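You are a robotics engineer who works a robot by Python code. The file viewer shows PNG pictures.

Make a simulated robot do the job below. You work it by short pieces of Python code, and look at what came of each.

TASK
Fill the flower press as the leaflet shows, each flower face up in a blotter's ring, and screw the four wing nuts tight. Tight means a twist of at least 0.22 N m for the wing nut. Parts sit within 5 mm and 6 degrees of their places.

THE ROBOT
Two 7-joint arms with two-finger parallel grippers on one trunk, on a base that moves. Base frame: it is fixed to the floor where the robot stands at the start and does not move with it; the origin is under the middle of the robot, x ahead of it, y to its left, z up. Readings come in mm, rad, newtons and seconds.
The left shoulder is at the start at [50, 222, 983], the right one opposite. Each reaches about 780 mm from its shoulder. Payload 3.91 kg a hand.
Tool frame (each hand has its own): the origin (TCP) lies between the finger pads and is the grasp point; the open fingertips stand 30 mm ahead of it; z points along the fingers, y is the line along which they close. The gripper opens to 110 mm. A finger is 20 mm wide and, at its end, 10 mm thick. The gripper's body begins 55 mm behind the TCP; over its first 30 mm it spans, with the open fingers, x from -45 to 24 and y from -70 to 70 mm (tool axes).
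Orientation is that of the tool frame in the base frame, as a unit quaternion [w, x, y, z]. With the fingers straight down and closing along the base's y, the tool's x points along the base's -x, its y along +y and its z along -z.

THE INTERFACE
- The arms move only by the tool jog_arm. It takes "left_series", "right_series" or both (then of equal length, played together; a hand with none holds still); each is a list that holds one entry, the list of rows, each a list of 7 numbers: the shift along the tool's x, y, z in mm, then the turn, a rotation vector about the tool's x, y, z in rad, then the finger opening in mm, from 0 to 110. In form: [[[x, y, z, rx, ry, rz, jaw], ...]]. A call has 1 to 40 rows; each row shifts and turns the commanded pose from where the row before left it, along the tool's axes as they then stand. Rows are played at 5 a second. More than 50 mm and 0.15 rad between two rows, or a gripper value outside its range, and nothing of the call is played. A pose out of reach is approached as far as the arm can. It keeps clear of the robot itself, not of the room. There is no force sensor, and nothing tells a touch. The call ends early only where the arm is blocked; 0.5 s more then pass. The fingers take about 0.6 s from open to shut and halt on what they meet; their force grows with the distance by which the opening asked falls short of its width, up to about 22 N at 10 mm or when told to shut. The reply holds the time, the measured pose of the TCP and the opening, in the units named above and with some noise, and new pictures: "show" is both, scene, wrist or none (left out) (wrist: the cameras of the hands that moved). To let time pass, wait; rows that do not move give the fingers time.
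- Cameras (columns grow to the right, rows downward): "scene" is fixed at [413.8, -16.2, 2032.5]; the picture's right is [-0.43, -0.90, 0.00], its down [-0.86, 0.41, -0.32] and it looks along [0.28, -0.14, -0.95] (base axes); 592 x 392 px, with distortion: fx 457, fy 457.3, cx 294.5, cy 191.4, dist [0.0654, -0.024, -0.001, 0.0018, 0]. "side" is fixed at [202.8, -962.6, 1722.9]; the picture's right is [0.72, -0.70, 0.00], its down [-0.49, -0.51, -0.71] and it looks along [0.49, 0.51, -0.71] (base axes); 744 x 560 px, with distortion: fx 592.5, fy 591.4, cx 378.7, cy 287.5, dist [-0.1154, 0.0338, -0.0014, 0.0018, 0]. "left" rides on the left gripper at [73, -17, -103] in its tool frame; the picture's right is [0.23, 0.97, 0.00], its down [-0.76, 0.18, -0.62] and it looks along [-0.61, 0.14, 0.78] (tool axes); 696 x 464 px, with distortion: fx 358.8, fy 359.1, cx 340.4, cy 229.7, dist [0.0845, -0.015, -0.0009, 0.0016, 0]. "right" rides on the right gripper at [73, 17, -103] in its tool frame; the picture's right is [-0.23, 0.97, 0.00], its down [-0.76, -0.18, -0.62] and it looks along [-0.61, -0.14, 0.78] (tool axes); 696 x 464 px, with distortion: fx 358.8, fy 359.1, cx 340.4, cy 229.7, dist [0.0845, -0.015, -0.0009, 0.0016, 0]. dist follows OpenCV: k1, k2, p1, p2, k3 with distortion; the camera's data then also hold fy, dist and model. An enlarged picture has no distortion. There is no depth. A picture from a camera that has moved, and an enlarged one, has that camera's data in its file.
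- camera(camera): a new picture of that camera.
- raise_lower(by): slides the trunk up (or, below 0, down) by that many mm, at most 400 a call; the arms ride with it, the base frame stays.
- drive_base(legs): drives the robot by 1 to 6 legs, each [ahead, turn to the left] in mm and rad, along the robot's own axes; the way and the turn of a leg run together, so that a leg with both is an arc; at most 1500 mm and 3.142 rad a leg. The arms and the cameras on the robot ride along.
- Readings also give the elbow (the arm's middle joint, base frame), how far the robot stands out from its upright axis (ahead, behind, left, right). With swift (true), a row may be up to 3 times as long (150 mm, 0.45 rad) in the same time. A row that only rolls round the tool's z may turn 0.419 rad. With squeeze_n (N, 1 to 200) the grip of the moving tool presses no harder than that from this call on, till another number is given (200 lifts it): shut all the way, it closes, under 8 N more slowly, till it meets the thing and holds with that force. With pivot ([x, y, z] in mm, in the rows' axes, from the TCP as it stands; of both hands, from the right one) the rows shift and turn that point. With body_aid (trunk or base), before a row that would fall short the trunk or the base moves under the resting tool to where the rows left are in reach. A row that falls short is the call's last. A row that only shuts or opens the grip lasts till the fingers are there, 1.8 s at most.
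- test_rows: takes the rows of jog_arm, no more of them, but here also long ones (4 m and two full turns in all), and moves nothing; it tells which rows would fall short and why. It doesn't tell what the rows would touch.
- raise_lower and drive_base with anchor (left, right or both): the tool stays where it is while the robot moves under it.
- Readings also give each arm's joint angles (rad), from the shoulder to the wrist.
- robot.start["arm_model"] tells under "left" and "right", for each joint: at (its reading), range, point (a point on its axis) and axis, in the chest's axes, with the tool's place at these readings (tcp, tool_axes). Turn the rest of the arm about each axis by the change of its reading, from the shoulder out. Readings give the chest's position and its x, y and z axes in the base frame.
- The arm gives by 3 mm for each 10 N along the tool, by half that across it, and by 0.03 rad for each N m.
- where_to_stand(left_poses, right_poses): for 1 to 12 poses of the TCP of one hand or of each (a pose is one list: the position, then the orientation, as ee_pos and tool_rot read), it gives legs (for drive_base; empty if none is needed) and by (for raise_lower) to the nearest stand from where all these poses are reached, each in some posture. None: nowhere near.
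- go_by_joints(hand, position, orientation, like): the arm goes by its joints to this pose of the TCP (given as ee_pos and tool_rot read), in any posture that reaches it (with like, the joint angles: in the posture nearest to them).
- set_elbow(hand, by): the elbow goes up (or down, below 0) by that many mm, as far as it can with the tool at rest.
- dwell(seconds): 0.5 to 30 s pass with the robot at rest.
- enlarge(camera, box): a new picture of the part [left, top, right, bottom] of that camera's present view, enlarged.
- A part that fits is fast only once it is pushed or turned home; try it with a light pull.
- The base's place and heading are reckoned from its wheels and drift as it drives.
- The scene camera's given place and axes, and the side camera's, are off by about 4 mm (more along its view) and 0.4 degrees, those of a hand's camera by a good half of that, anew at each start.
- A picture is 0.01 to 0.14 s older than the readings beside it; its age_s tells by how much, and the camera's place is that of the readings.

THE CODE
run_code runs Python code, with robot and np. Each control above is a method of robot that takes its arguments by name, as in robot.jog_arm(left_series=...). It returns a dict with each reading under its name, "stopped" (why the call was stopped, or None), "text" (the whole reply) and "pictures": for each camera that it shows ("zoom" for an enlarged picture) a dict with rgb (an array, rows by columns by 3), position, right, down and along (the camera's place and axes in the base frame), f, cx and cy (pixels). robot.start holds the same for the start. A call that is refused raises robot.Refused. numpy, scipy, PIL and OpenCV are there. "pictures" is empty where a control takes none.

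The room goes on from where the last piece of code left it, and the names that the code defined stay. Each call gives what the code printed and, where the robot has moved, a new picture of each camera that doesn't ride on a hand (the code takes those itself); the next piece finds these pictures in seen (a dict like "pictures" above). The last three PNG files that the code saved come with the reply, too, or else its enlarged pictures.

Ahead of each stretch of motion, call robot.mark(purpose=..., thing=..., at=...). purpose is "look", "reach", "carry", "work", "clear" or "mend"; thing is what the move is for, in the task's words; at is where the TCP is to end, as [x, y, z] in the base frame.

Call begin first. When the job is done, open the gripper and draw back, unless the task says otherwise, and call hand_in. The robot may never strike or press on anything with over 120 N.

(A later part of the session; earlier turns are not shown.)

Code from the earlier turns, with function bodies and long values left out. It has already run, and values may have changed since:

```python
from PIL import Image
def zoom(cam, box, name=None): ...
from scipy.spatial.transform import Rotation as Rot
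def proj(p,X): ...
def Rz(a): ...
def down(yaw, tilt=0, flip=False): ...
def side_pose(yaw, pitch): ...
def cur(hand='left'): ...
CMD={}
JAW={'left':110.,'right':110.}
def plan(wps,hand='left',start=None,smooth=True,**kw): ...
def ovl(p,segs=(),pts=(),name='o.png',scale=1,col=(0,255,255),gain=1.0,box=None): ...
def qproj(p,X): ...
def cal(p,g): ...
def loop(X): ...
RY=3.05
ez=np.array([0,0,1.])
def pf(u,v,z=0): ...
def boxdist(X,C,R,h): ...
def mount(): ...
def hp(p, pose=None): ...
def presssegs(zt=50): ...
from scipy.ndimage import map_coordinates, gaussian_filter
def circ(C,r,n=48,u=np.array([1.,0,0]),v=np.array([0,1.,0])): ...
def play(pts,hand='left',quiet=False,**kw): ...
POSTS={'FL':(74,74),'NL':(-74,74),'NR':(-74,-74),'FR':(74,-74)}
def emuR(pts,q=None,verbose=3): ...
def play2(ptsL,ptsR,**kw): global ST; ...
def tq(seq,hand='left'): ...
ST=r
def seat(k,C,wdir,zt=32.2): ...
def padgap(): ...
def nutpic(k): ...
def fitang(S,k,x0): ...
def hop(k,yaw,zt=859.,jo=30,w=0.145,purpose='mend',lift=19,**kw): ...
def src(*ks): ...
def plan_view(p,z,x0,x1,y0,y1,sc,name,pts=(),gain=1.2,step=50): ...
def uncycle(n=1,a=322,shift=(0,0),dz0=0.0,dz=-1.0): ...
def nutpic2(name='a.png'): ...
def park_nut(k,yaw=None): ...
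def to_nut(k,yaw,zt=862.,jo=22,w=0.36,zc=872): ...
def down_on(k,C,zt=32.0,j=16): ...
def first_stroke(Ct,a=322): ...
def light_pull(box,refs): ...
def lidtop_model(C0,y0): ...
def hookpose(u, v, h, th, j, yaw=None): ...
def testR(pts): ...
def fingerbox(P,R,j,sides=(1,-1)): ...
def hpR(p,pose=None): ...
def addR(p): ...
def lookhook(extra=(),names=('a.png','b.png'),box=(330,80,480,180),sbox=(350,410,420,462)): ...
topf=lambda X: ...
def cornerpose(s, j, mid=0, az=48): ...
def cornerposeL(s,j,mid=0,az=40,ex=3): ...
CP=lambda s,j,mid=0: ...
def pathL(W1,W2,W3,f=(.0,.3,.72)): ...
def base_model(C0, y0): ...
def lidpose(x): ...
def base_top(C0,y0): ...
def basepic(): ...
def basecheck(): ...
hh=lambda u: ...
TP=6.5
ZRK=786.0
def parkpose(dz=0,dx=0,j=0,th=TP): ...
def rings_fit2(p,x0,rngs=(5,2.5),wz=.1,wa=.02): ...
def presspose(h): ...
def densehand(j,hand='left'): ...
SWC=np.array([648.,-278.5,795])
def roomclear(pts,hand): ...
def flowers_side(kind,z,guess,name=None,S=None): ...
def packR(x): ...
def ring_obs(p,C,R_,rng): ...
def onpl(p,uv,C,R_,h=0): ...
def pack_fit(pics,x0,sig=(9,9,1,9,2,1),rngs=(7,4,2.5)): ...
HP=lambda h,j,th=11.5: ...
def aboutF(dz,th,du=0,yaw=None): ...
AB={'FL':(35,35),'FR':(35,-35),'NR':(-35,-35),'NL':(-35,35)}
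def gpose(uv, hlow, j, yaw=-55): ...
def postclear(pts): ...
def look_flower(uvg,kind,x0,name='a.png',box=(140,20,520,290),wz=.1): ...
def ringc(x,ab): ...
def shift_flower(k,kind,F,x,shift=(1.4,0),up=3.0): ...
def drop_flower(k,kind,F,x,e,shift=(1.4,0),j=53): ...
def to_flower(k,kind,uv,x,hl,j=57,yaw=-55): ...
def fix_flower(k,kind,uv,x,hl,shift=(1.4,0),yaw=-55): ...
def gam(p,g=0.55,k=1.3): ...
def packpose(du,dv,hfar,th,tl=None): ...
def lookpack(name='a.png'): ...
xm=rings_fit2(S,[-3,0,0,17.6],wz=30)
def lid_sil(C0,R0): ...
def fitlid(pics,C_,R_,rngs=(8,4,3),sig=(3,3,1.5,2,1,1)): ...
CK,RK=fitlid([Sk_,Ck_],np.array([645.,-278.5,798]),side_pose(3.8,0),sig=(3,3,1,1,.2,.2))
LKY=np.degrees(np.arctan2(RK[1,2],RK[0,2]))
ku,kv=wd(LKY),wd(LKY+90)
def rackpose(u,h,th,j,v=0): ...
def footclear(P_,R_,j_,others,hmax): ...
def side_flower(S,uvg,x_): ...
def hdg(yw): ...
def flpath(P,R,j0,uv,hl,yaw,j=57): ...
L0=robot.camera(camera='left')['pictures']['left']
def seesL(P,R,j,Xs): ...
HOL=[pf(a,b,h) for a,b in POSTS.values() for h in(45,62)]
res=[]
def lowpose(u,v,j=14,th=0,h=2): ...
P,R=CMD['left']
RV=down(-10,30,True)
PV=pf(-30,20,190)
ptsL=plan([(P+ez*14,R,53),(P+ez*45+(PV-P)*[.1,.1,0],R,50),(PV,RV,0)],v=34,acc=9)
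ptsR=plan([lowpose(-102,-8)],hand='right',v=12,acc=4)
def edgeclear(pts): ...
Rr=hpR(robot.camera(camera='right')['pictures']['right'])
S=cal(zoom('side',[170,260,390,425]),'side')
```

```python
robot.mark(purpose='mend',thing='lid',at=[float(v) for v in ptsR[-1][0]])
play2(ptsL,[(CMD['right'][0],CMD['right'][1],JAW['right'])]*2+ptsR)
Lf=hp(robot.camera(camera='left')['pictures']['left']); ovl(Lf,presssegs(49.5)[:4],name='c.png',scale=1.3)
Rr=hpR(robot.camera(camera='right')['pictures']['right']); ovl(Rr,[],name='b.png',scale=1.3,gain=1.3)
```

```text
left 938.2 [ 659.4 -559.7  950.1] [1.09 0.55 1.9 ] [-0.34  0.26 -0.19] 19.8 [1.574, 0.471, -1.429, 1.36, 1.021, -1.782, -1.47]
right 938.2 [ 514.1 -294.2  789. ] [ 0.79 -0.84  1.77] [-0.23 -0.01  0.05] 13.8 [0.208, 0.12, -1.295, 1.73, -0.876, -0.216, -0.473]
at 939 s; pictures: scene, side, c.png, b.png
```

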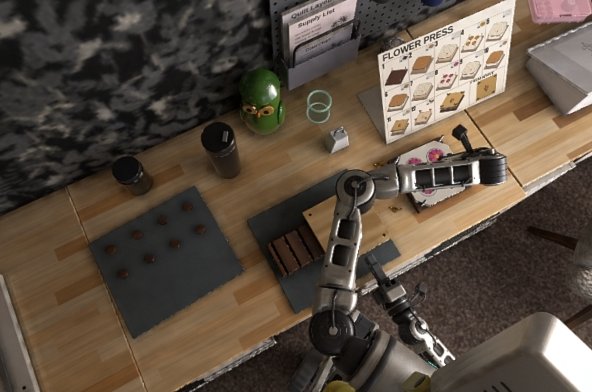

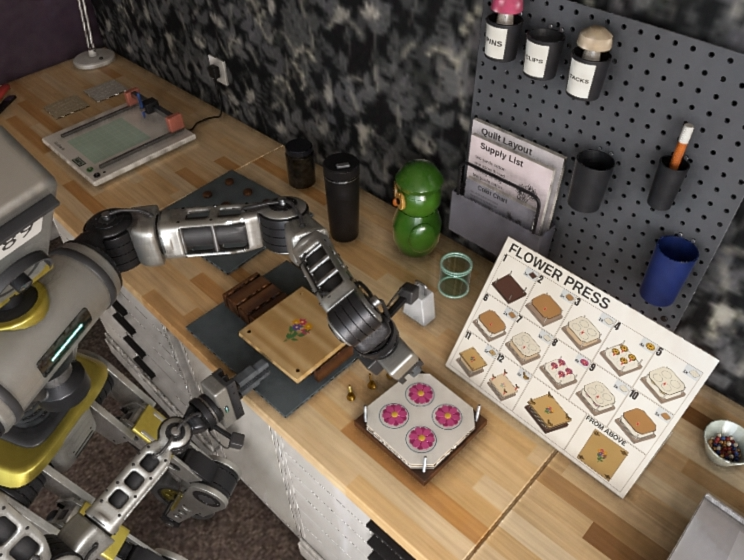

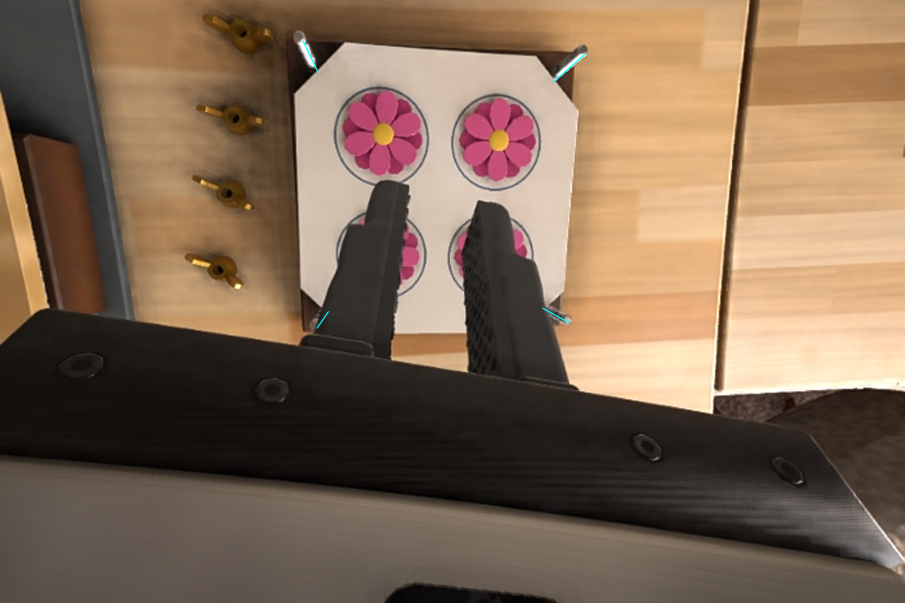

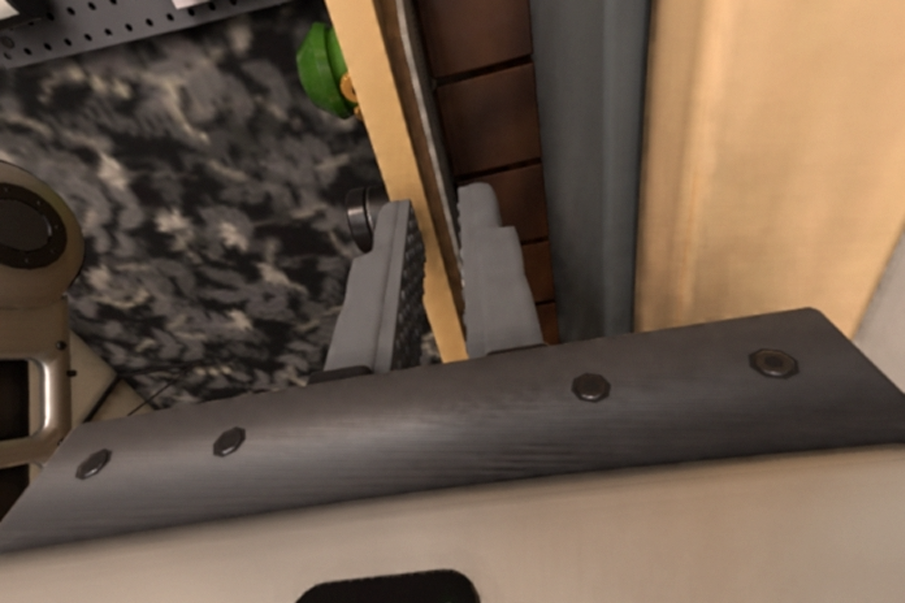

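```python
Z1=hpR(zoom('right',(240,0,390,100))); Z2=hpR(zoom('right',(290,90,440,190)))
Image.fromarray(gam(Z1['rgb']) if False else np.clip(255*(Z1['rgb']/255.)**.6,0,255).astype(np.uint8)).resize((1044,696),Image.BICUBIC).save('a.png')
Image.fromarray(np.clip(255*(Z2['rgb']/255.)**.6,0,255).astype(np.uint8)).resize((1044,696),Image.BICUBIC).save('b.png')
S=cal(zoom('side',[355,355,495,485]),'side'); ovl(S,[],name='c.png',scale=1.3)
xs=rings_fit2(S,xm,wz=.5,wa=.5)
for k in AB:
    f,r_=side_flower(S,ringc(xs,AB[k]),xs); print(k,f,f-ringc(xs,AB[k]))
print(Z1['position'],(Z1['position']-CK)@np.array([ku,kv,ez]).T)
```

```text
rings [-3.89 -0.68 -1.49 18.54] 231 0.09
FL [33.43 32.48] [ 1.42 -0.92]
FR [ 31.16 -37.53] [ 0.97 -0.96]
NR [-38.34 -34.92] [ 1.45 -0.16]
NL [-36.66  34.6 ] [ 1.3  -0.62]
[ 415.43 -373.1   770.23] [-235.  -81.  -28.]
at 939 s; pictures: a.png, b.png, c.png
```

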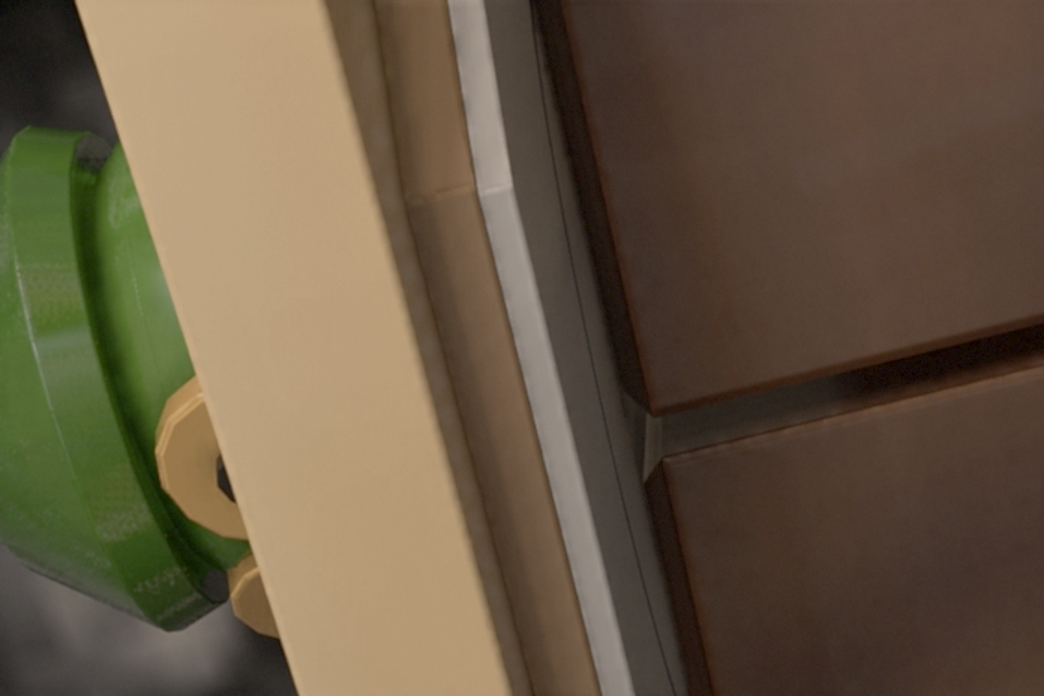

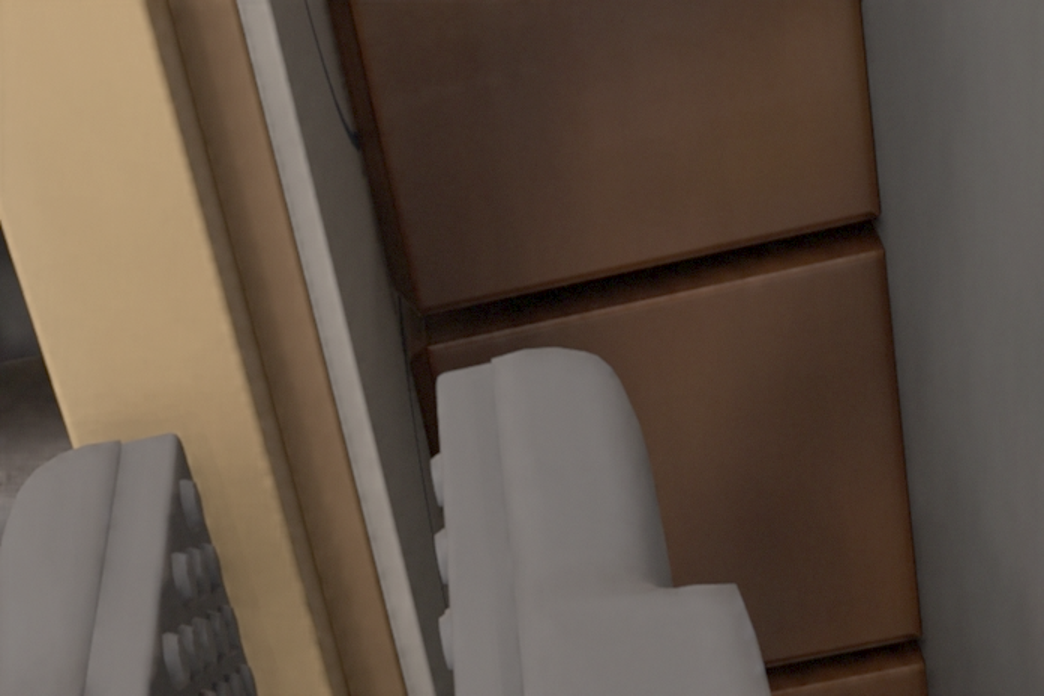

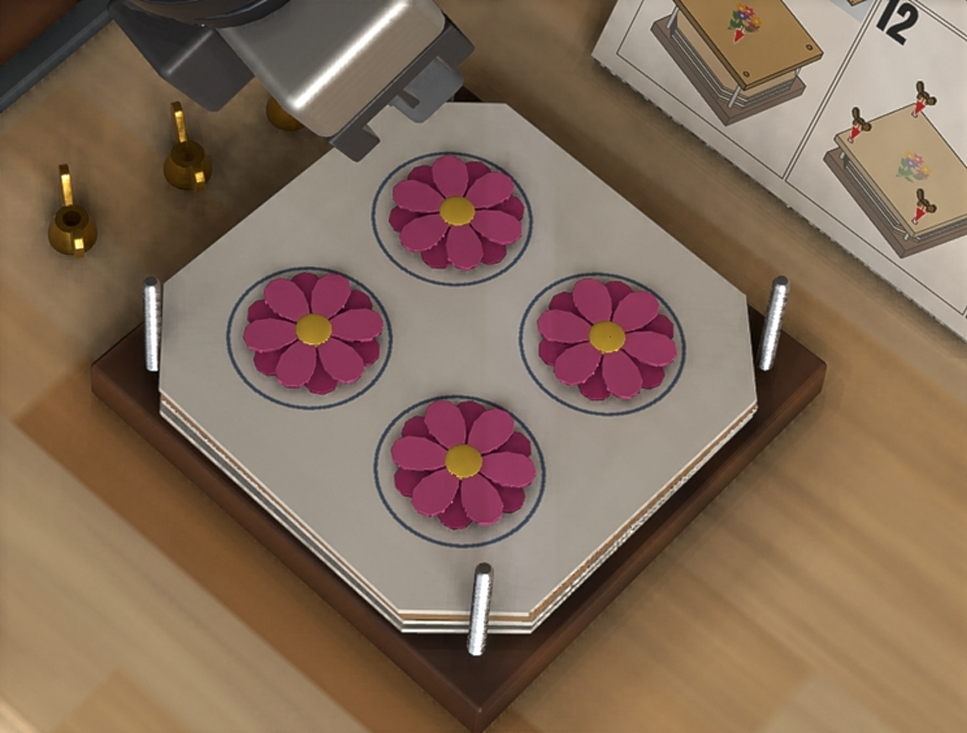

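```python
KR=np.array([ku,kv,ez]).T; K0=CK-[0,0,6]
def frontal(Z,u=-90,vr=(-64,0),hr=(-12,16),res=.04):
    vs=np.arange(*vr,res*2); hs=np.arange(hr[1],hr[0],-res)
    V,H=np.meshgrid(vs,hs); X=K0+u*ku+V[...,None]*kv+H[...,None]*ez
    uv=qproj(Z,X.reshape(-1,3)).reshape(*V.shape,2)
    im=np.stack([map_coordinates(Z['rgb'][...,c].astype(float),[uv[...,1],uv[...,0]],order=1) for c in range(3)],-1)
    return im,vs,hs
im,vs,hs=frontal(Z1,vr=(-68,-15))
Image.fromarray(np.clip(255*(im/255.)**.6,0,255).astype(np.uint8)[:,::-1]).save('a.png')
def edges_h(im,vs,hs,v0,v1,n=6):
    pr=np.log(im[:,(vs>v0)&(vs<v1)].mean(1)+4); g=np.linalg.norm(np.gradient(gaussian_filter(pr,(1.5,0)),axis=0),axis=1)
    pk=[i for i in range(2,len(g)-2) if g[i]==g[max(0,i-5):i+6].max()]; pk=sorted(sorted(pk,key=lambda i:-g[i])[:n])
    return [(round(float(hs[i]),2),round(float(g[i]*100),1)) for i in pk]
for v0 in(-55,-48,-41,-34,-27): print(v0,edges_h(im,vs,hs,v0,v0+6,8))
im2,vs2,hs2=frontal(Z2,vr=(-30,30))
for v0 in(-20,-10,0,10): print(v0,edges_h(im2,vs2,hs2,v0,v0+6,8))
for h0,h1 in((-3.5,-1.6),(-6,-4.9)):
    pr=im[(hs>h0)&(hs<h1)].mean((0,2)); m=(vs>-62)&(vs<-53); print([(round(float(a),2),round(float(b),1)) for a,b in zip(vs[m][::3],pr[m][::3])])
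```

```text
-55 [(15.32, 27.1), (11.64, 22.3), (-0.24, 17.0), (-1.36, 12.7), (-5.28, 30.0), (-7.08, 25.6), (-10.04, 18.0), (-11.52, 21.6)]
-48 [(13.72, 8.6), (11.68, 28.0), (-0.2, 16.9), (-1.32, 12.6), (-5.24, 31.9), (-7.08, 25.7), (-8.84, 12.6), (-10.0, 12.9)]
-41 [(11.76, 54.1), (-0.16, 17.8), (-1.28, 12.8), (-5.2, 31.2), (-7.04, 26.1), (-8.88, 10.9), (-10.16, 16.3), (-11.44, 19.9)]
-34 [(-3.12, 4.3), (-3.76, 4.2), (-5.2, 21.9), (-5.56, 4.5), (-7.0, 18.1), (-9.28, 9.7), (-9.92, 10.3), (-11.44, 11.4)]
-27 [(15.92, 0.0), (15.88, 0.0), (15.84, 0.0), (15.8, 0.0), (15.76, 0.0), (15.72, 0.0), (15.68, 0.0), (15.64, 0.0)]
-20 [(11.88, 48.5), (-0.04, 16.1), (-1.12, 11.4), (-5.08, 27.2), (-6.92, 24.6), (-9.88, 15.2), (-11.4, 4.9), (-11.68, 5.5)]
-10 [(7.0, 5.4), (4.96, 18.6), (0.0, 12.8), (-1.04, 10.5), (-5.04, 29.1), (-6.88, 26.1), (-9.84, 21.1), (-10.84, 6.9)]
0 [(9.2, 6.7), (5.0, 20.0), (0.08, 12.7), (-0.96, 9.7), (-4.96, 31.6), (-6.8, 26.2), (-8.0, 13.9), (-9.04, 6.8)]
10 [(15.92, 0.0), (15.88, 0.0), (-10.12, 9.0), (-10.48, 7.4), (-10.84, 6.0), (-11.16, 4.2), (-11.56, 4.3), (-11.88, 3.9)]
[(-61.92, 32.5), (-61.68, 33.2), (-61.44, 34.0), (-61.2, 34.1), (-60.96, 35.1), (-60.72, 35.9), (-60.48, 36.2), (-60.24, 37.1), (-60.0, 38.1), (-59.76, 34.5), (-59.52, 34.9), (-59.28, 31.4), (-59.04, 31.0), (-58.8, 31.5), (-58.56, 31.2), (-58.32, 31.3), (-58.08, 30.9), (-57.84, 31.2), (-57.6, 31.5), (-57.36, 31.2), (-57.12, 31.2), (-56.88, 31.3), (-56.64, 31.7), (-56.4, 31.8), (-56.16, 32.1), (-55.92, 32.5), (-55.68, 32.6), (-55.44, 32.5), (-55.2, 32.5), (-54.96, 32.0), (-54.72, 32.1), (-54.48, 32.2), (-54.24, 32.3), (-54.0, 32.7), (-53.76, 33.2), (-53.52, 32.5), (-53.28, 32.1), (-53.04, 31.8)]
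[(-61.92, 69.2), (-61.68, 69.7), (-61.44, 71.3), (-61.2, 72.7), (-60.96, 73.4), (-60.72, 71.4), (-60.48, 72.7), (-60.24, 75.6), (-60.0, 79.6), (-59.76, 80.9), (-59.52, 84.5), (-59.28, 83.8), (-59.04, 77.9), (-58.8, 73.6), (-58.56, 71.7), (-58.32, 69.7), (-58.08, 70.2), (-57.84, 72.0), (-57.6, 74.8), (-57.36, 73.6), (-57.12, 73.5), (-56.88, 72.9), (-56.64, 72.1), (-56.4, 70.9), (-56.16, 71.3), (-55.92, 74.4), (-55.68, 75.3), (-55.44, 74.1), (-55.2, 74.0), (-54.96, 72.9), (-54.72, 71.2), (-54.48, 70.4), (-54.24, 71.6), (-54.0, 74.1), (-53.76, 73.4), (-53.52, 72.2), (-53.28, 72.4), (-53.04, 70.6)]
at 939 s; pictures: a.png
```

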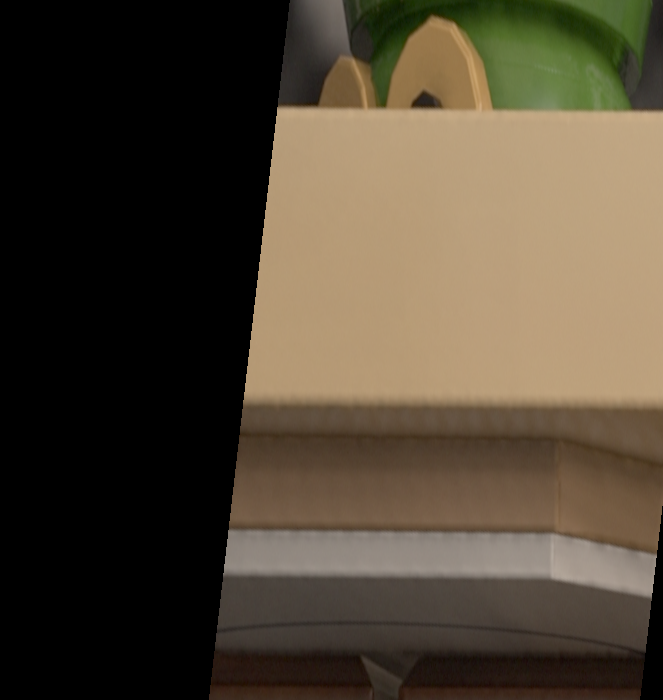

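```python
S=cal(zoom('side',[232,335,312,395]),'side'); Sl=cal(zoom('side',[225,275,385,395]),'side'); Cc=cal(zoom('scene',[290,170,410,280]),'scene')
Rk=side_pose(LKY,0); C1,R1=fitlid([Sl],CK,Rk,sig=(3,3,.01,2,.01,.01))
lidloop=lambda C,R:loop([C+R[:,2]*a*90-R[:,0]*b*90-R[:,1]*6 for a,b in((1,1),(-1,1),(-1,-1),(1,-1))])
ovl(S,fingerbox(*CMD['right'],14)+lidloop(C1,R1),name='a.png',scale=1.3,gain=1.2)
Z3=hpR(zoom('right',(270,125,390,205))); ovl(Z3,fingerbox(*CMD['right'],14)+lidloop(C1,R1),name='b.png',scale=1.3,gain=1.4)
```

```text
fit [-0.14  0.09  0.    0.02  0.    0.  ] n [176] med 0.25
lid [ 644.34 -276.43  798.23] yaw 3.86 tilt -0.0 roll 0.0
at 939 s; pictures: a.png, b.png
```

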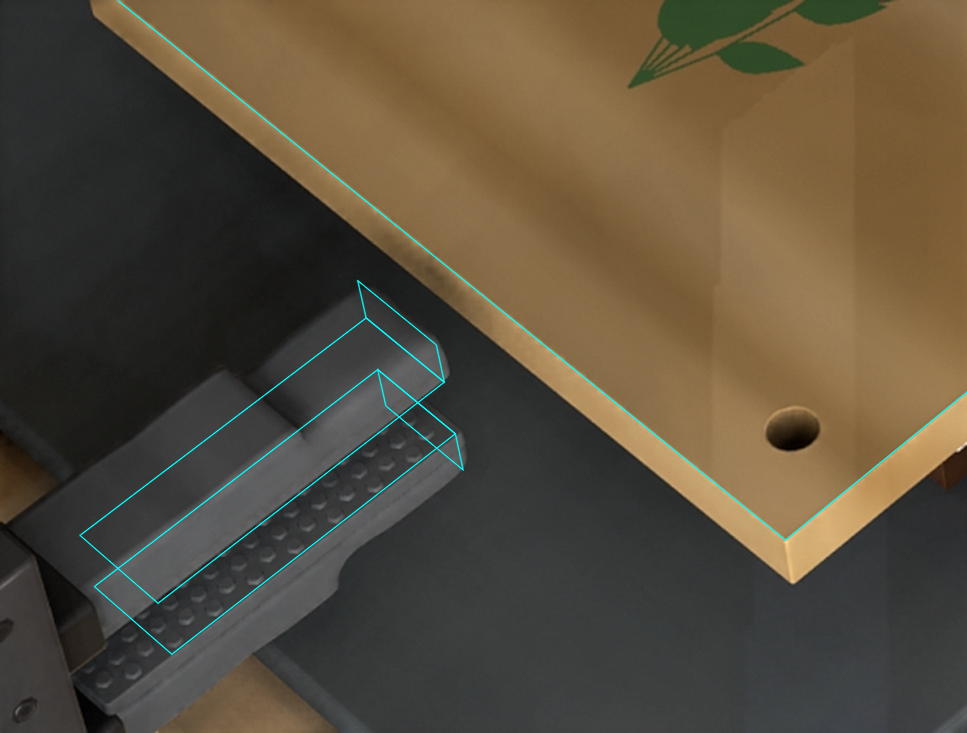

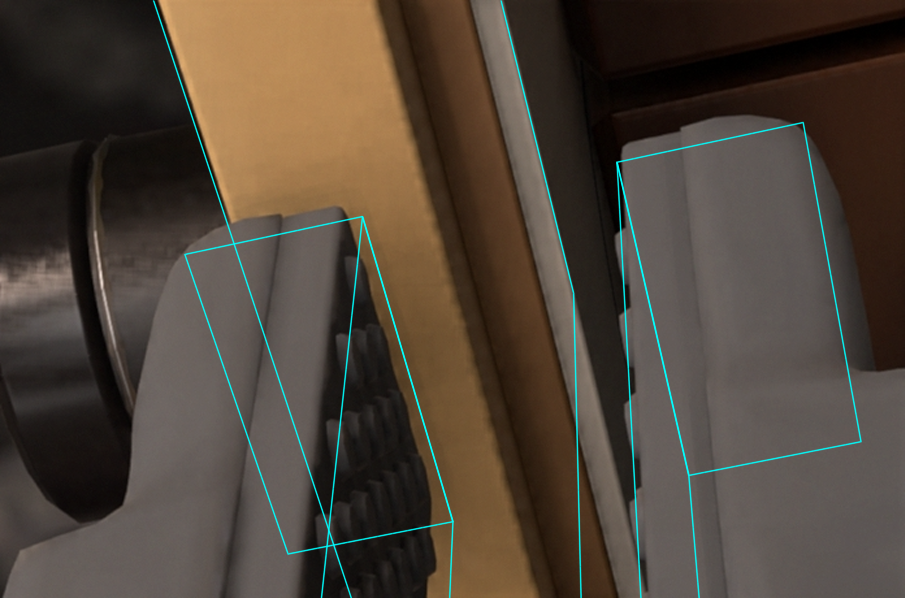

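```python
dirp=np.array([3.5,-1.5]); dirp/=dirp[0]
cp=lambda du:lowpose(-90+du,38+du*dirp[1])
pts=plan([lowpose(-99,25),cp(-4)],hand='right',v=14,acc=5)+[cp(-2),cp(-0.5),cp(1.0),cp(2.2),cp(2.7)]
print(len(pts),testR(pts),min(edgeclear(pts)))
robot.mark(purpose='mend',thing='lid',at=[float(v) for v in pts[-1][0]])
play(pts,hand='right')
Sl=cal(zoom('side',[225,275,385,395]),'side'); C2,R2=fitlid([Sl],C1+ku*2.5-kv*1,R1,sig=(3,3,.01,2,.01,.01)); print('lid moved',(C2-C1)@KR)
Z1=hpR(zoom('right',(240,0,390,100))); Z2=hpR(zoom('right',(270,125,420,225)))
def recess(Z,u,v0s,vr):
    im,vs,hs=frontal(Z,u=u,vr=vr)
    for v0 in v0s: print(v0,edges_h(im,vs,hs,v0,v0+6,7))
    return im
im=recess(Z1,-87.3,(-15,-5,3),(-25,20)); Image.fromarray(np.clip(255*(im/255.)**.6,0,255).astype(np.uint8)[:,::-1]).save('a.png')
ovl(Z2,fingerbox(*CMD['right'],14),name='b.png',scale=1.3,gain=1.5)
```

```text
11 every row is in reach 12.8
t=941.6 P [ 525.1 -247.3  790.4] dP [0.13 0.33 3.17] dR [-0.23 -0.01  0.05] jaw 13.8 q [ 0.28  0.04 -1.48  1.68 -1.08 -0.39 -0.23] elb [  77. -376.  783.] chest z 1071.1
fit [ 1.63 -0.53  0.   -0.25  0.    0.  ] n [160] med 0.25
lid [ 648.53 -277.79  798.23] yaw 3.61 tilt -0.01 roll 0.01
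lid moved [ 4.09 -1.64  0.  ]
-15 [(11.44, 11.1), (11.08, 33.6), (-0.64, 19.4), (-1.24, 13.3), (-5.28, 27.2), (-7.12, 36.7), (-10.36, 17.9)]
-5 [(11.12, 46.6), (-0.6, 19.4), (-1.16, 13.3), (-5.24, 27.2), (-7.08, 36.2), (-10.28, 16.1), (-11.76, 13.5)]
3 [(11.16, 24.0), (-0.6, 18.3), (-1.08, 10.8), (-5.2, 26.8), (-7.04, 35.8), (-10.44, 20.3), (-11.72, 17.3)]
at 942 s; pictures: scene, side, a.png, b.png
```

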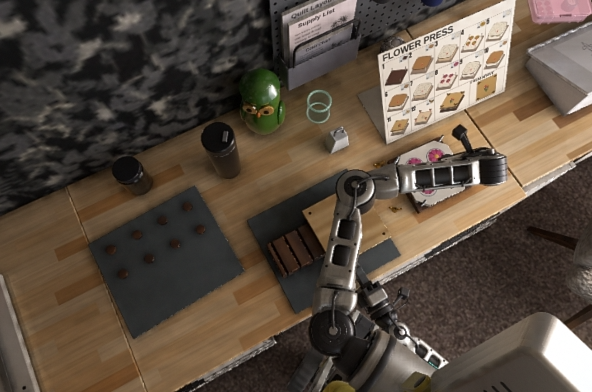

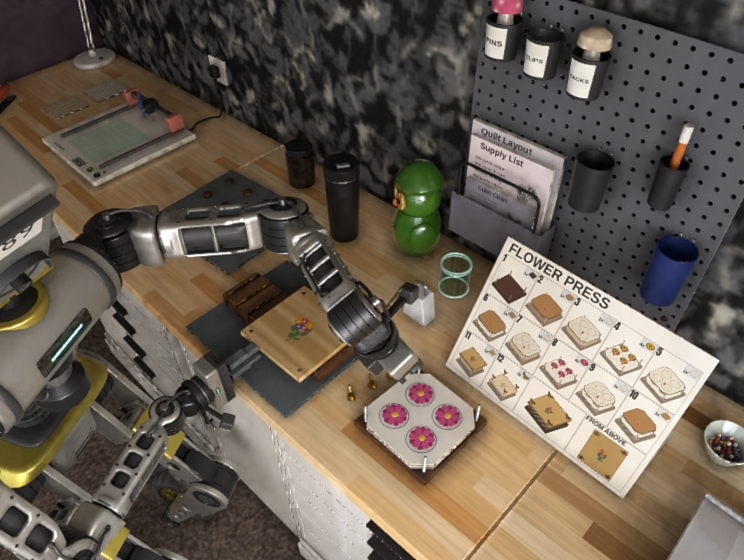

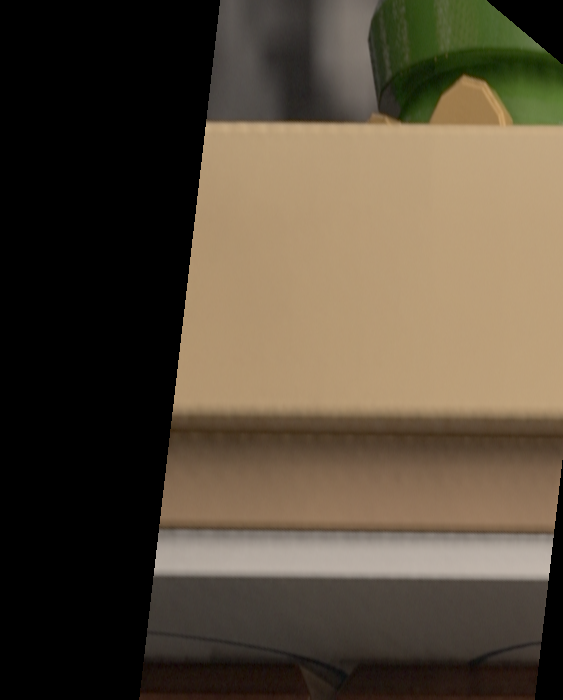

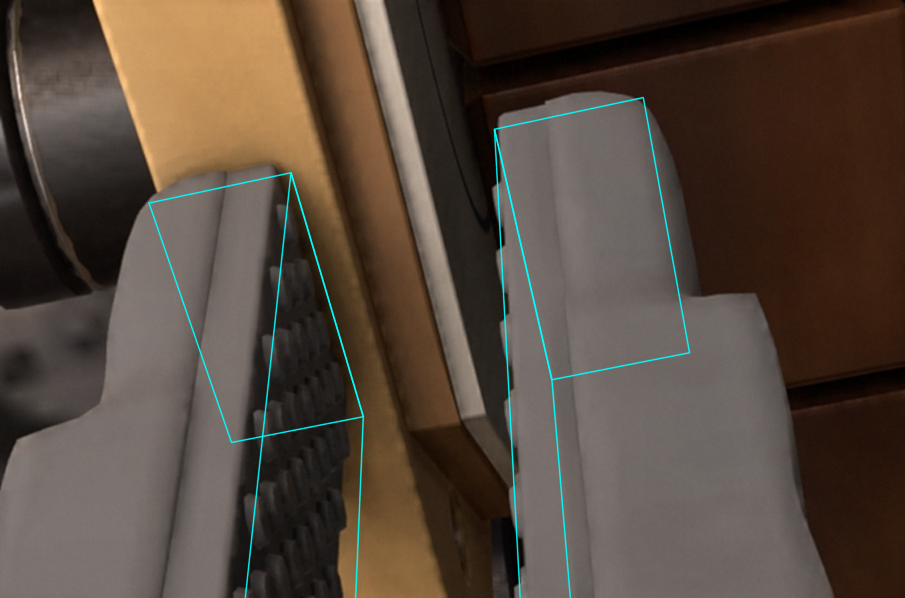

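```python
CK=C2.copy(); LKY=3.61; ku=Rz(LKY)[:,0]; kv=Rz(LKY)[:,1]; KR=np.array([ku,kv,ez]).T; K0=CK-[0,0,6]
def kp(u,v,z,th,j):
    P_=CK+ku*u+kv*v; return np.array([P_[0],P_[1],z]),side_pose(LKY,th),j
P,R=CMD['right']; print((P-CK)@KR)
wps=[kp(-127,33,790,0.5,20),kp(-130,18,803,4,50),kp(-122,3,811,6.5,62),kp(-104,0,812,6.5,62),kp(-78.5,0,812,6.5,62)]
pts=plan(wps,hand='right',v=14,acc=5); print(len(pts),testR(pts))
def fingerpts(j):
    return np.array([(x,s*(j/2+t),z) for s in(-1,1) for x in(-10,0,10) for z,tt in((31,10),(24,10),(17,10),(12,13),(5,14),(0,14),(-6,15),(-12,16),(-18,17),(-25,18),(-40,21),(-55,24)) for t in(0,tt/2,tt)])
def swclear(pts):
    out=[]
    for P_,R_,j_ in pts:
        X=P_+fingerpts(j_)@R_.T; out.append(round(float(min(boxdist(X,CK,KR,[90,90,6]).min(),boxdist(X,CK-[0,0,9]-ku*1.3,KR,[85,85,3]).min())),1))
    return out
print(swclear(pts)); print(edgeclear(pts)); ptsG=pts; o=emuR(pts,verbose=3)
```

```text
[-121.41   37.88  -11.  ]
9 every row is in reach
[3.9, 7.3, 17.1, 15.6, 9.9, 7.8, 6.4, 5.0, 4.7]
[16.6, 19.0, 18.5, 20.2, 18.2, 9.3, 8.7, 3.7, 3.7]
1 [ 522. -250.  789.] [ 0.28  0.06 -1.47  1.69 -1.07 -0.39 -0.23] E [  69. -381.  785.] W [ 332. -263.  789.] 0.0
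4 [ 521. -277.  808.] [ 0.49  0.11 -1.56  1.81 -0.69 -0.55 -0.4 ] E [  85. -436.  808.] W [ 332. -289.  826.] 0.0
7 [ 557. -284.  812.] [ 0.56  0.02 -1.54  1.7  -0.59 -0.54 -0.42] E [ 118. -439.  819.] W [ 368. -296.  834.] 0.0
9 [ 570. -283.  812.] [ 0.57 -0.03 -1.53  1.64 -0.58 -0.52 -0.42] E [ 129. -434.  821.] W [ 382. -295.  834.] 0.0
at 942 s; pictures: scene, side
```

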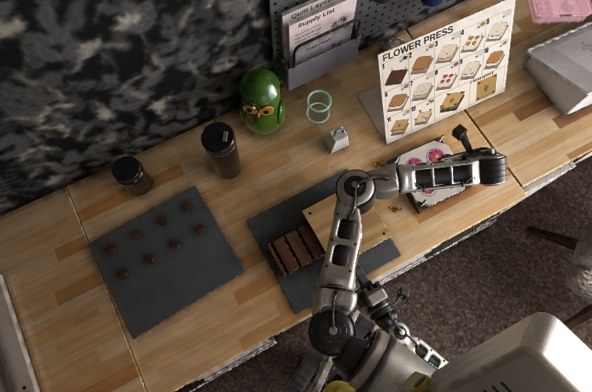

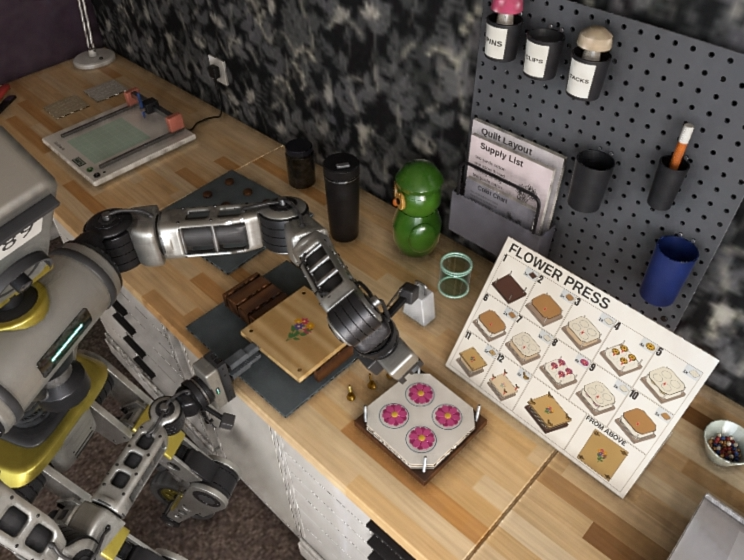

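```python
a=plan([kp(-127,33,790,0.5,22),kp(-131,18,802,4,54),kp(-126,2,811,6.5,62)],hand='right',v=14,acc=6)
b=plan([kp(-104,0,812.3,6.5,62),kp(-78.5,0,812.3,6.5,62)],hand='right',start=a[-1],v=16,acc=6)
print(swclear(a+b),edgeclear(a+b))
robot.mark(purpose='mend',thing='lid',at=[float(v) for v in b[-1][0]])
play(a+b,hand='right')
Z,S=lookhook(box=(230,60,470,220),sbox=(225,315,345,405))
```

```text
[4.6, 11.3, 20.3, 17.6, 15.7, 11.4, 8.2, 6.1, 4.9, 4.4] [17.4, 16.9, 15.9, 19.1, 20.3, 20.8, 12.1, 9.0, 4.0, 4.0]
t=943.9 P [ 570.6 -281.3  814.6] dP [0.41 1.43 2.3 ] dR [-0.25 -0.08  0.08] jaw 62.3 q [ 0.57 -0.03 -1.53  1.65 -0.58 -0.53 -0.43] elb [ 128. -433.  823.] chest z 1071.1
at 944 s; pictures: scene, side, a.png, b.png
```

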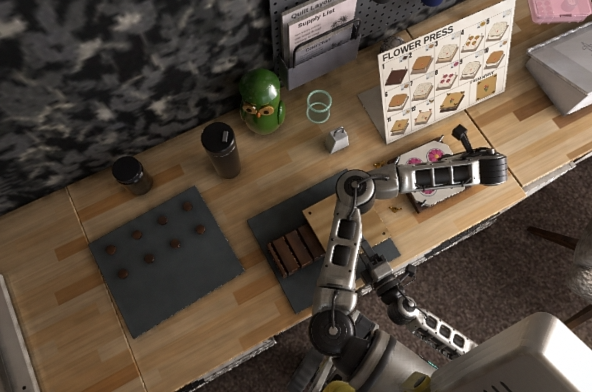

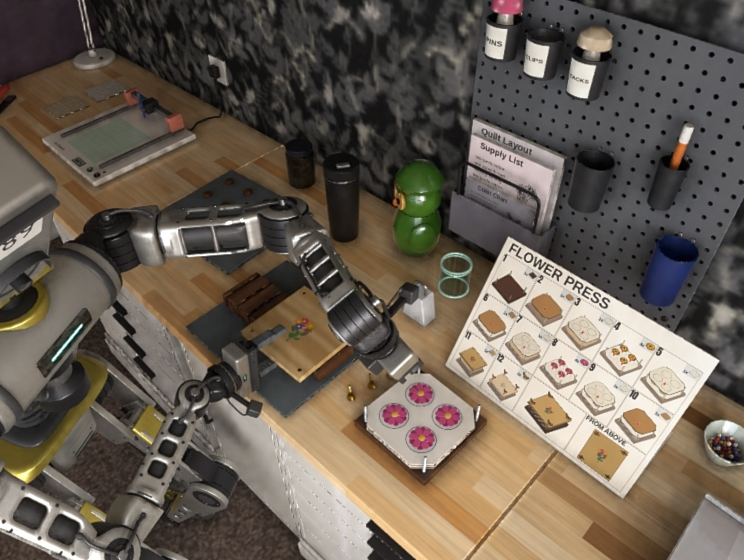

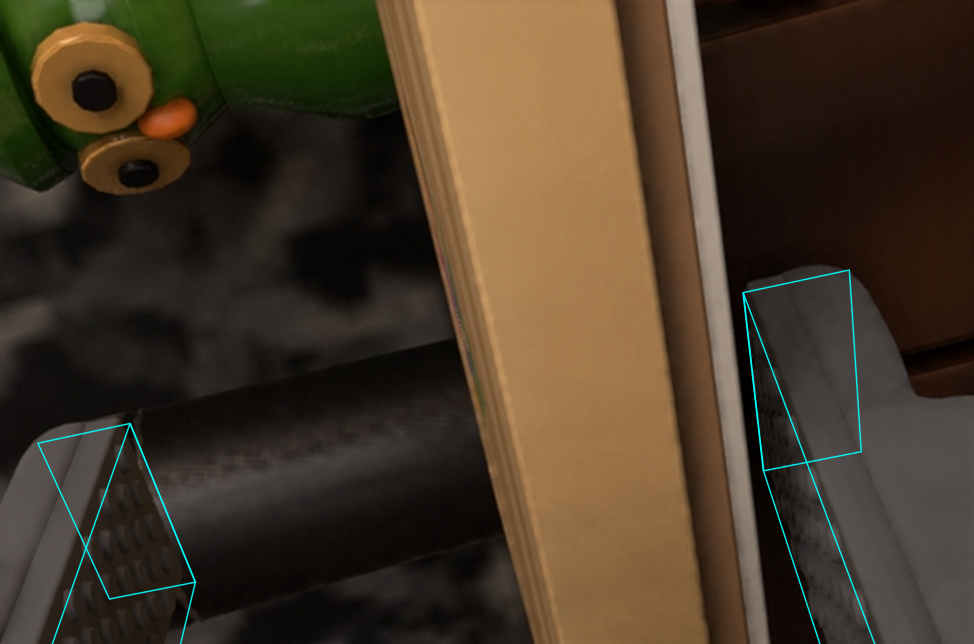

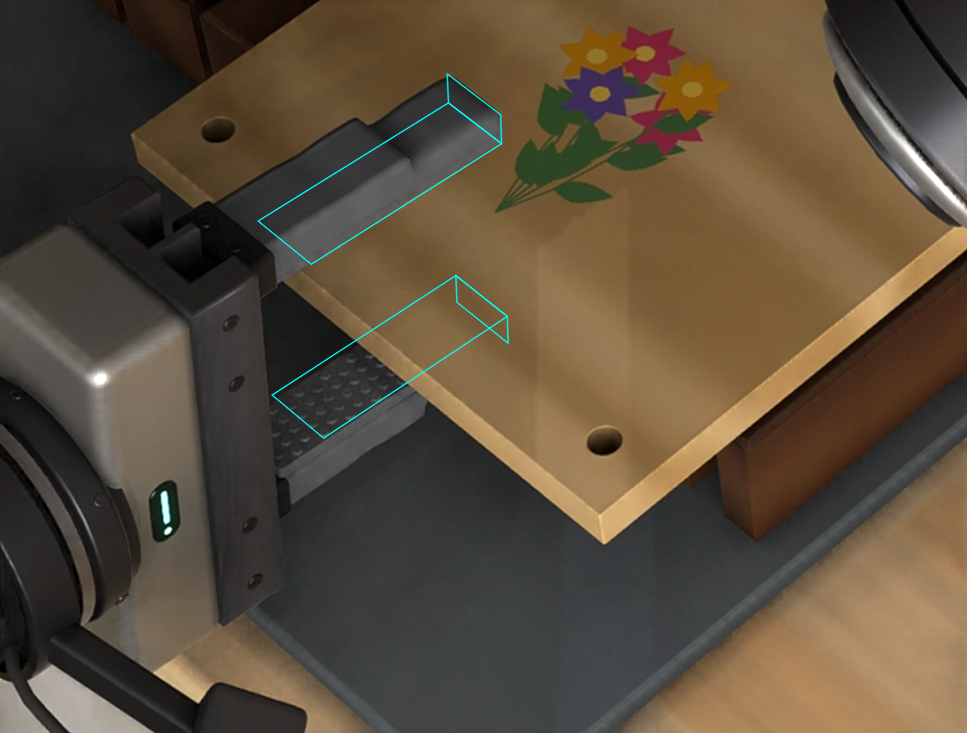

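```python
P,R=CMD['right']
play([(P,R,j) for j in(54,46,38,30,23,17,0)],hand='right')
Sl=cal(zoom('side',[225,275,385,395]),'side'); Cc=cal(zoom('scene',[290,170,410,280]),'scene')
C3,R3=fitlid([Sl,Cc],P+R@[0,-3,80],R,sig=(3,3,1.5,2,1,1)); print('lid in tool',R.T@(C3-P),np.degrees(Rot.from_matrix(R.T@R3).as_rotvec()))
ovl(Sl,lidloop(C3,R3),name='a.png',scale=1.3)
Z=hpR(zoom('right',(200,0,470,180))); ovl(Z,fingerbox(P,R,ST['right_opening']),name='b.png',scale=1.3,gain=1.3)
```

```text
t=951.5 P [ 570.6 -282.7  814.2] dP [0.41 0.03 1.9 ] dR [-0.04  0.49 -0.05] jaw 17.2 q [ 0.58 -0.03 -1.54  1.65 -0.56 -0.54 -0.43] elb [ 132. -437.  824.] chest z 1071.1
fit [ 2.19 -0.02 -1.06 -0.17 -0.32  0.02] n [168, 156] med 0.55
lid [ 652.05 -277.73  805.16] yaw 3.44 tilt 6.82 roll 0.02
lid in tool [ 0.16 -2.19 82.29] [-0.32  0.17  0.04]
at 954 s; pictures: scene, side, a.png, b.png
```

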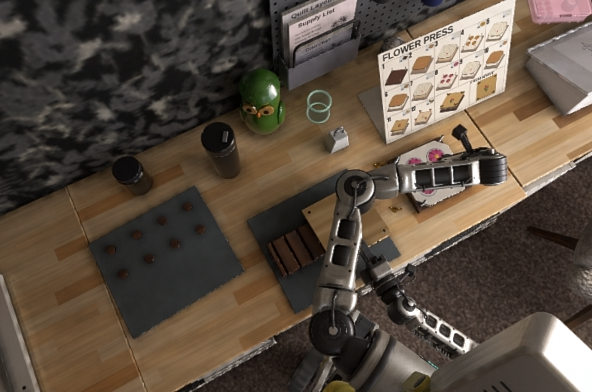

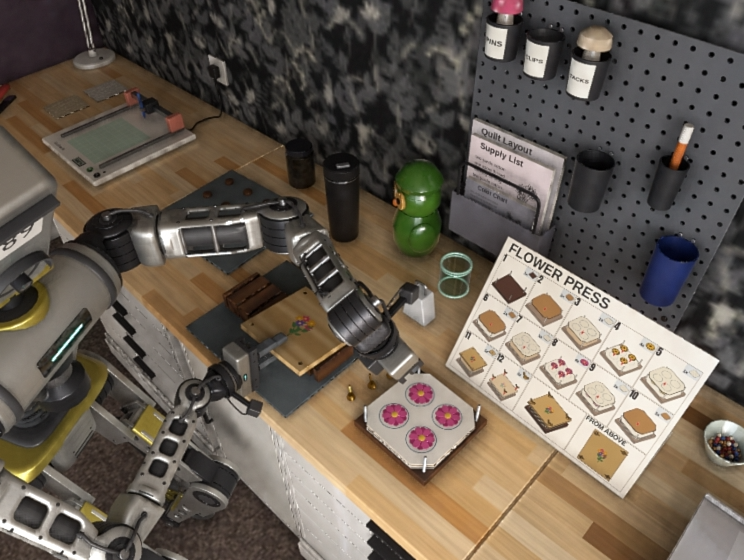

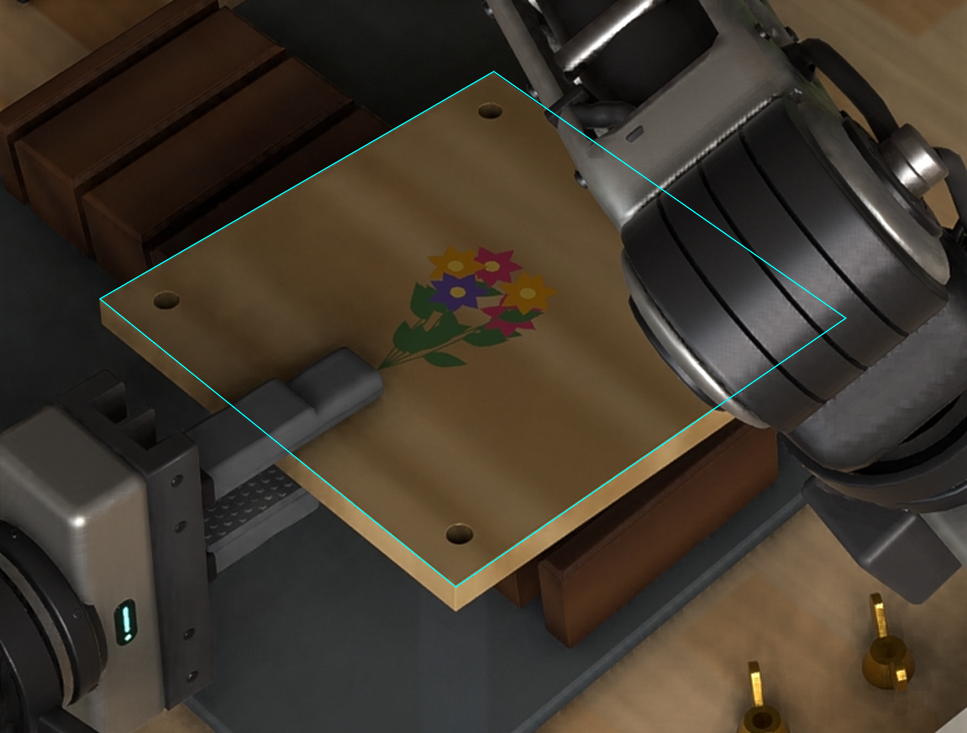

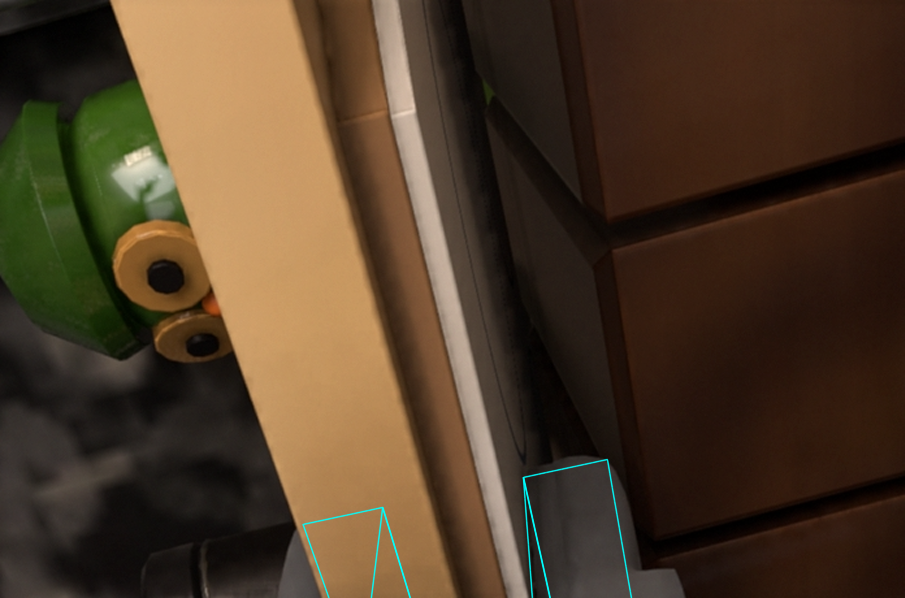

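```python
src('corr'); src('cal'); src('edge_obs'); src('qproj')
LT=(R.T@(C3-P),R.T@R3)
Lf=hp(robot.camera(camera='left')['pictures']['left'])
def lzoom(X,half=38):
    uv=proj(Lf,X)[0]; x0=int(np.clip(uv[0]-half*1.5,0,696-3*half)); y0=int(np.clip(uv[1]-half,0,464-2*half)); return (x0,y0,x0+3*half,y0+2*half)
LB={k:lzoom(pf(a,b,55)) for k,(a,b) in POSTS.items()}; print(LB)
LZ0={k:hp(zoom('left',LB[k])) for k in LB}
LW0=hp(zoom('left',(120,0,570,300)))
def postsegs(k,h0=18):
    a,b=POSTS[k]; return loop(circ(pf(a,b,49.5),3))+[(pf(a,b,h0),pf(a,b,49.5))]
ims=[]
for k in('FL','FR','NL','NR'):
    ovl(LZ0[k],postsegs(k),name='t.png',scale=.75,gain=1.3); ims.append(np.array(Image.open('t.png')))
Image.fromarray(np.vstack([np.hstack(ims[:2]),np.hstack(ims[2:])])).save('a.png')
ovl(LW0,[],name='b.png',scale=1.3)
```

```text
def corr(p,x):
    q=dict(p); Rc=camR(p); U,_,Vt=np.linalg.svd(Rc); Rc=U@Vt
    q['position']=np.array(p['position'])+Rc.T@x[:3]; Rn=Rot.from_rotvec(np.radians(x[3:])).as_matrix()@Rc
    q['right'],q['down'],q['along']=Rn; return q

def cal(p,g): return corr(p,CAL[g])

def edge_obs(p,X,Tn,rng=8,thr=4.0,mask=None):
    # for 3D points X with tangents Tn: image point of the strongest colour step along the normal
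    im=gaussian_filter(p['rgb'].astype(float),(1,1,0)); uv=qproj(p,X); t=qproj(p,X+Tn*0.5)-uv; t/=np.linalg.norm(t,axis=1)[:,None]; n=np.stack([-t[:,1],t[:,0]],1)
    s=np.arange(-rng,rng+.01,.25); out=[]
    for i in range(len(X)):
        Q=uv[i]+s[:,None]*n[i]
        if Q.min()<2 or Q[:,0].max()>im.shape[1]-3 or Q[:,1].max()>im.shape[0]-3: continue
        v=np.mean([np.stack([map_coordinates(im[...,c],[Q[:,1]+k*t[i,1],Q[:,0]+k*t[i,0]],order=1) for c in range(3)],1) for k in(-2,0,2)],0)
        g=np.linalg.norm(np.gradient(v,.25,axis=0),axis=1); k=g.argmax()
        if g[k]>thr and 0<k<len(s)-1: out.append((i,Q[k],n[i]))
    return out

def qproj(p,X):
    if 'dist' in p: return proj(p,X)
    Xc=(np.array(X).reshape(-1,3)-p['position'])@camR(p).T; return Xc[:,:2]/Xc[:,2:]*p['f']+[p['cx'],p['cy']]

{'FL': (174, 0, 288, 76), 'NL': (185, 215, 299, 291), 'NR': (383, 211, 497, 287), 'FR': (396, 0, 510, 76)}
at 956 s; pictures: t.png, a.png, b.png
```

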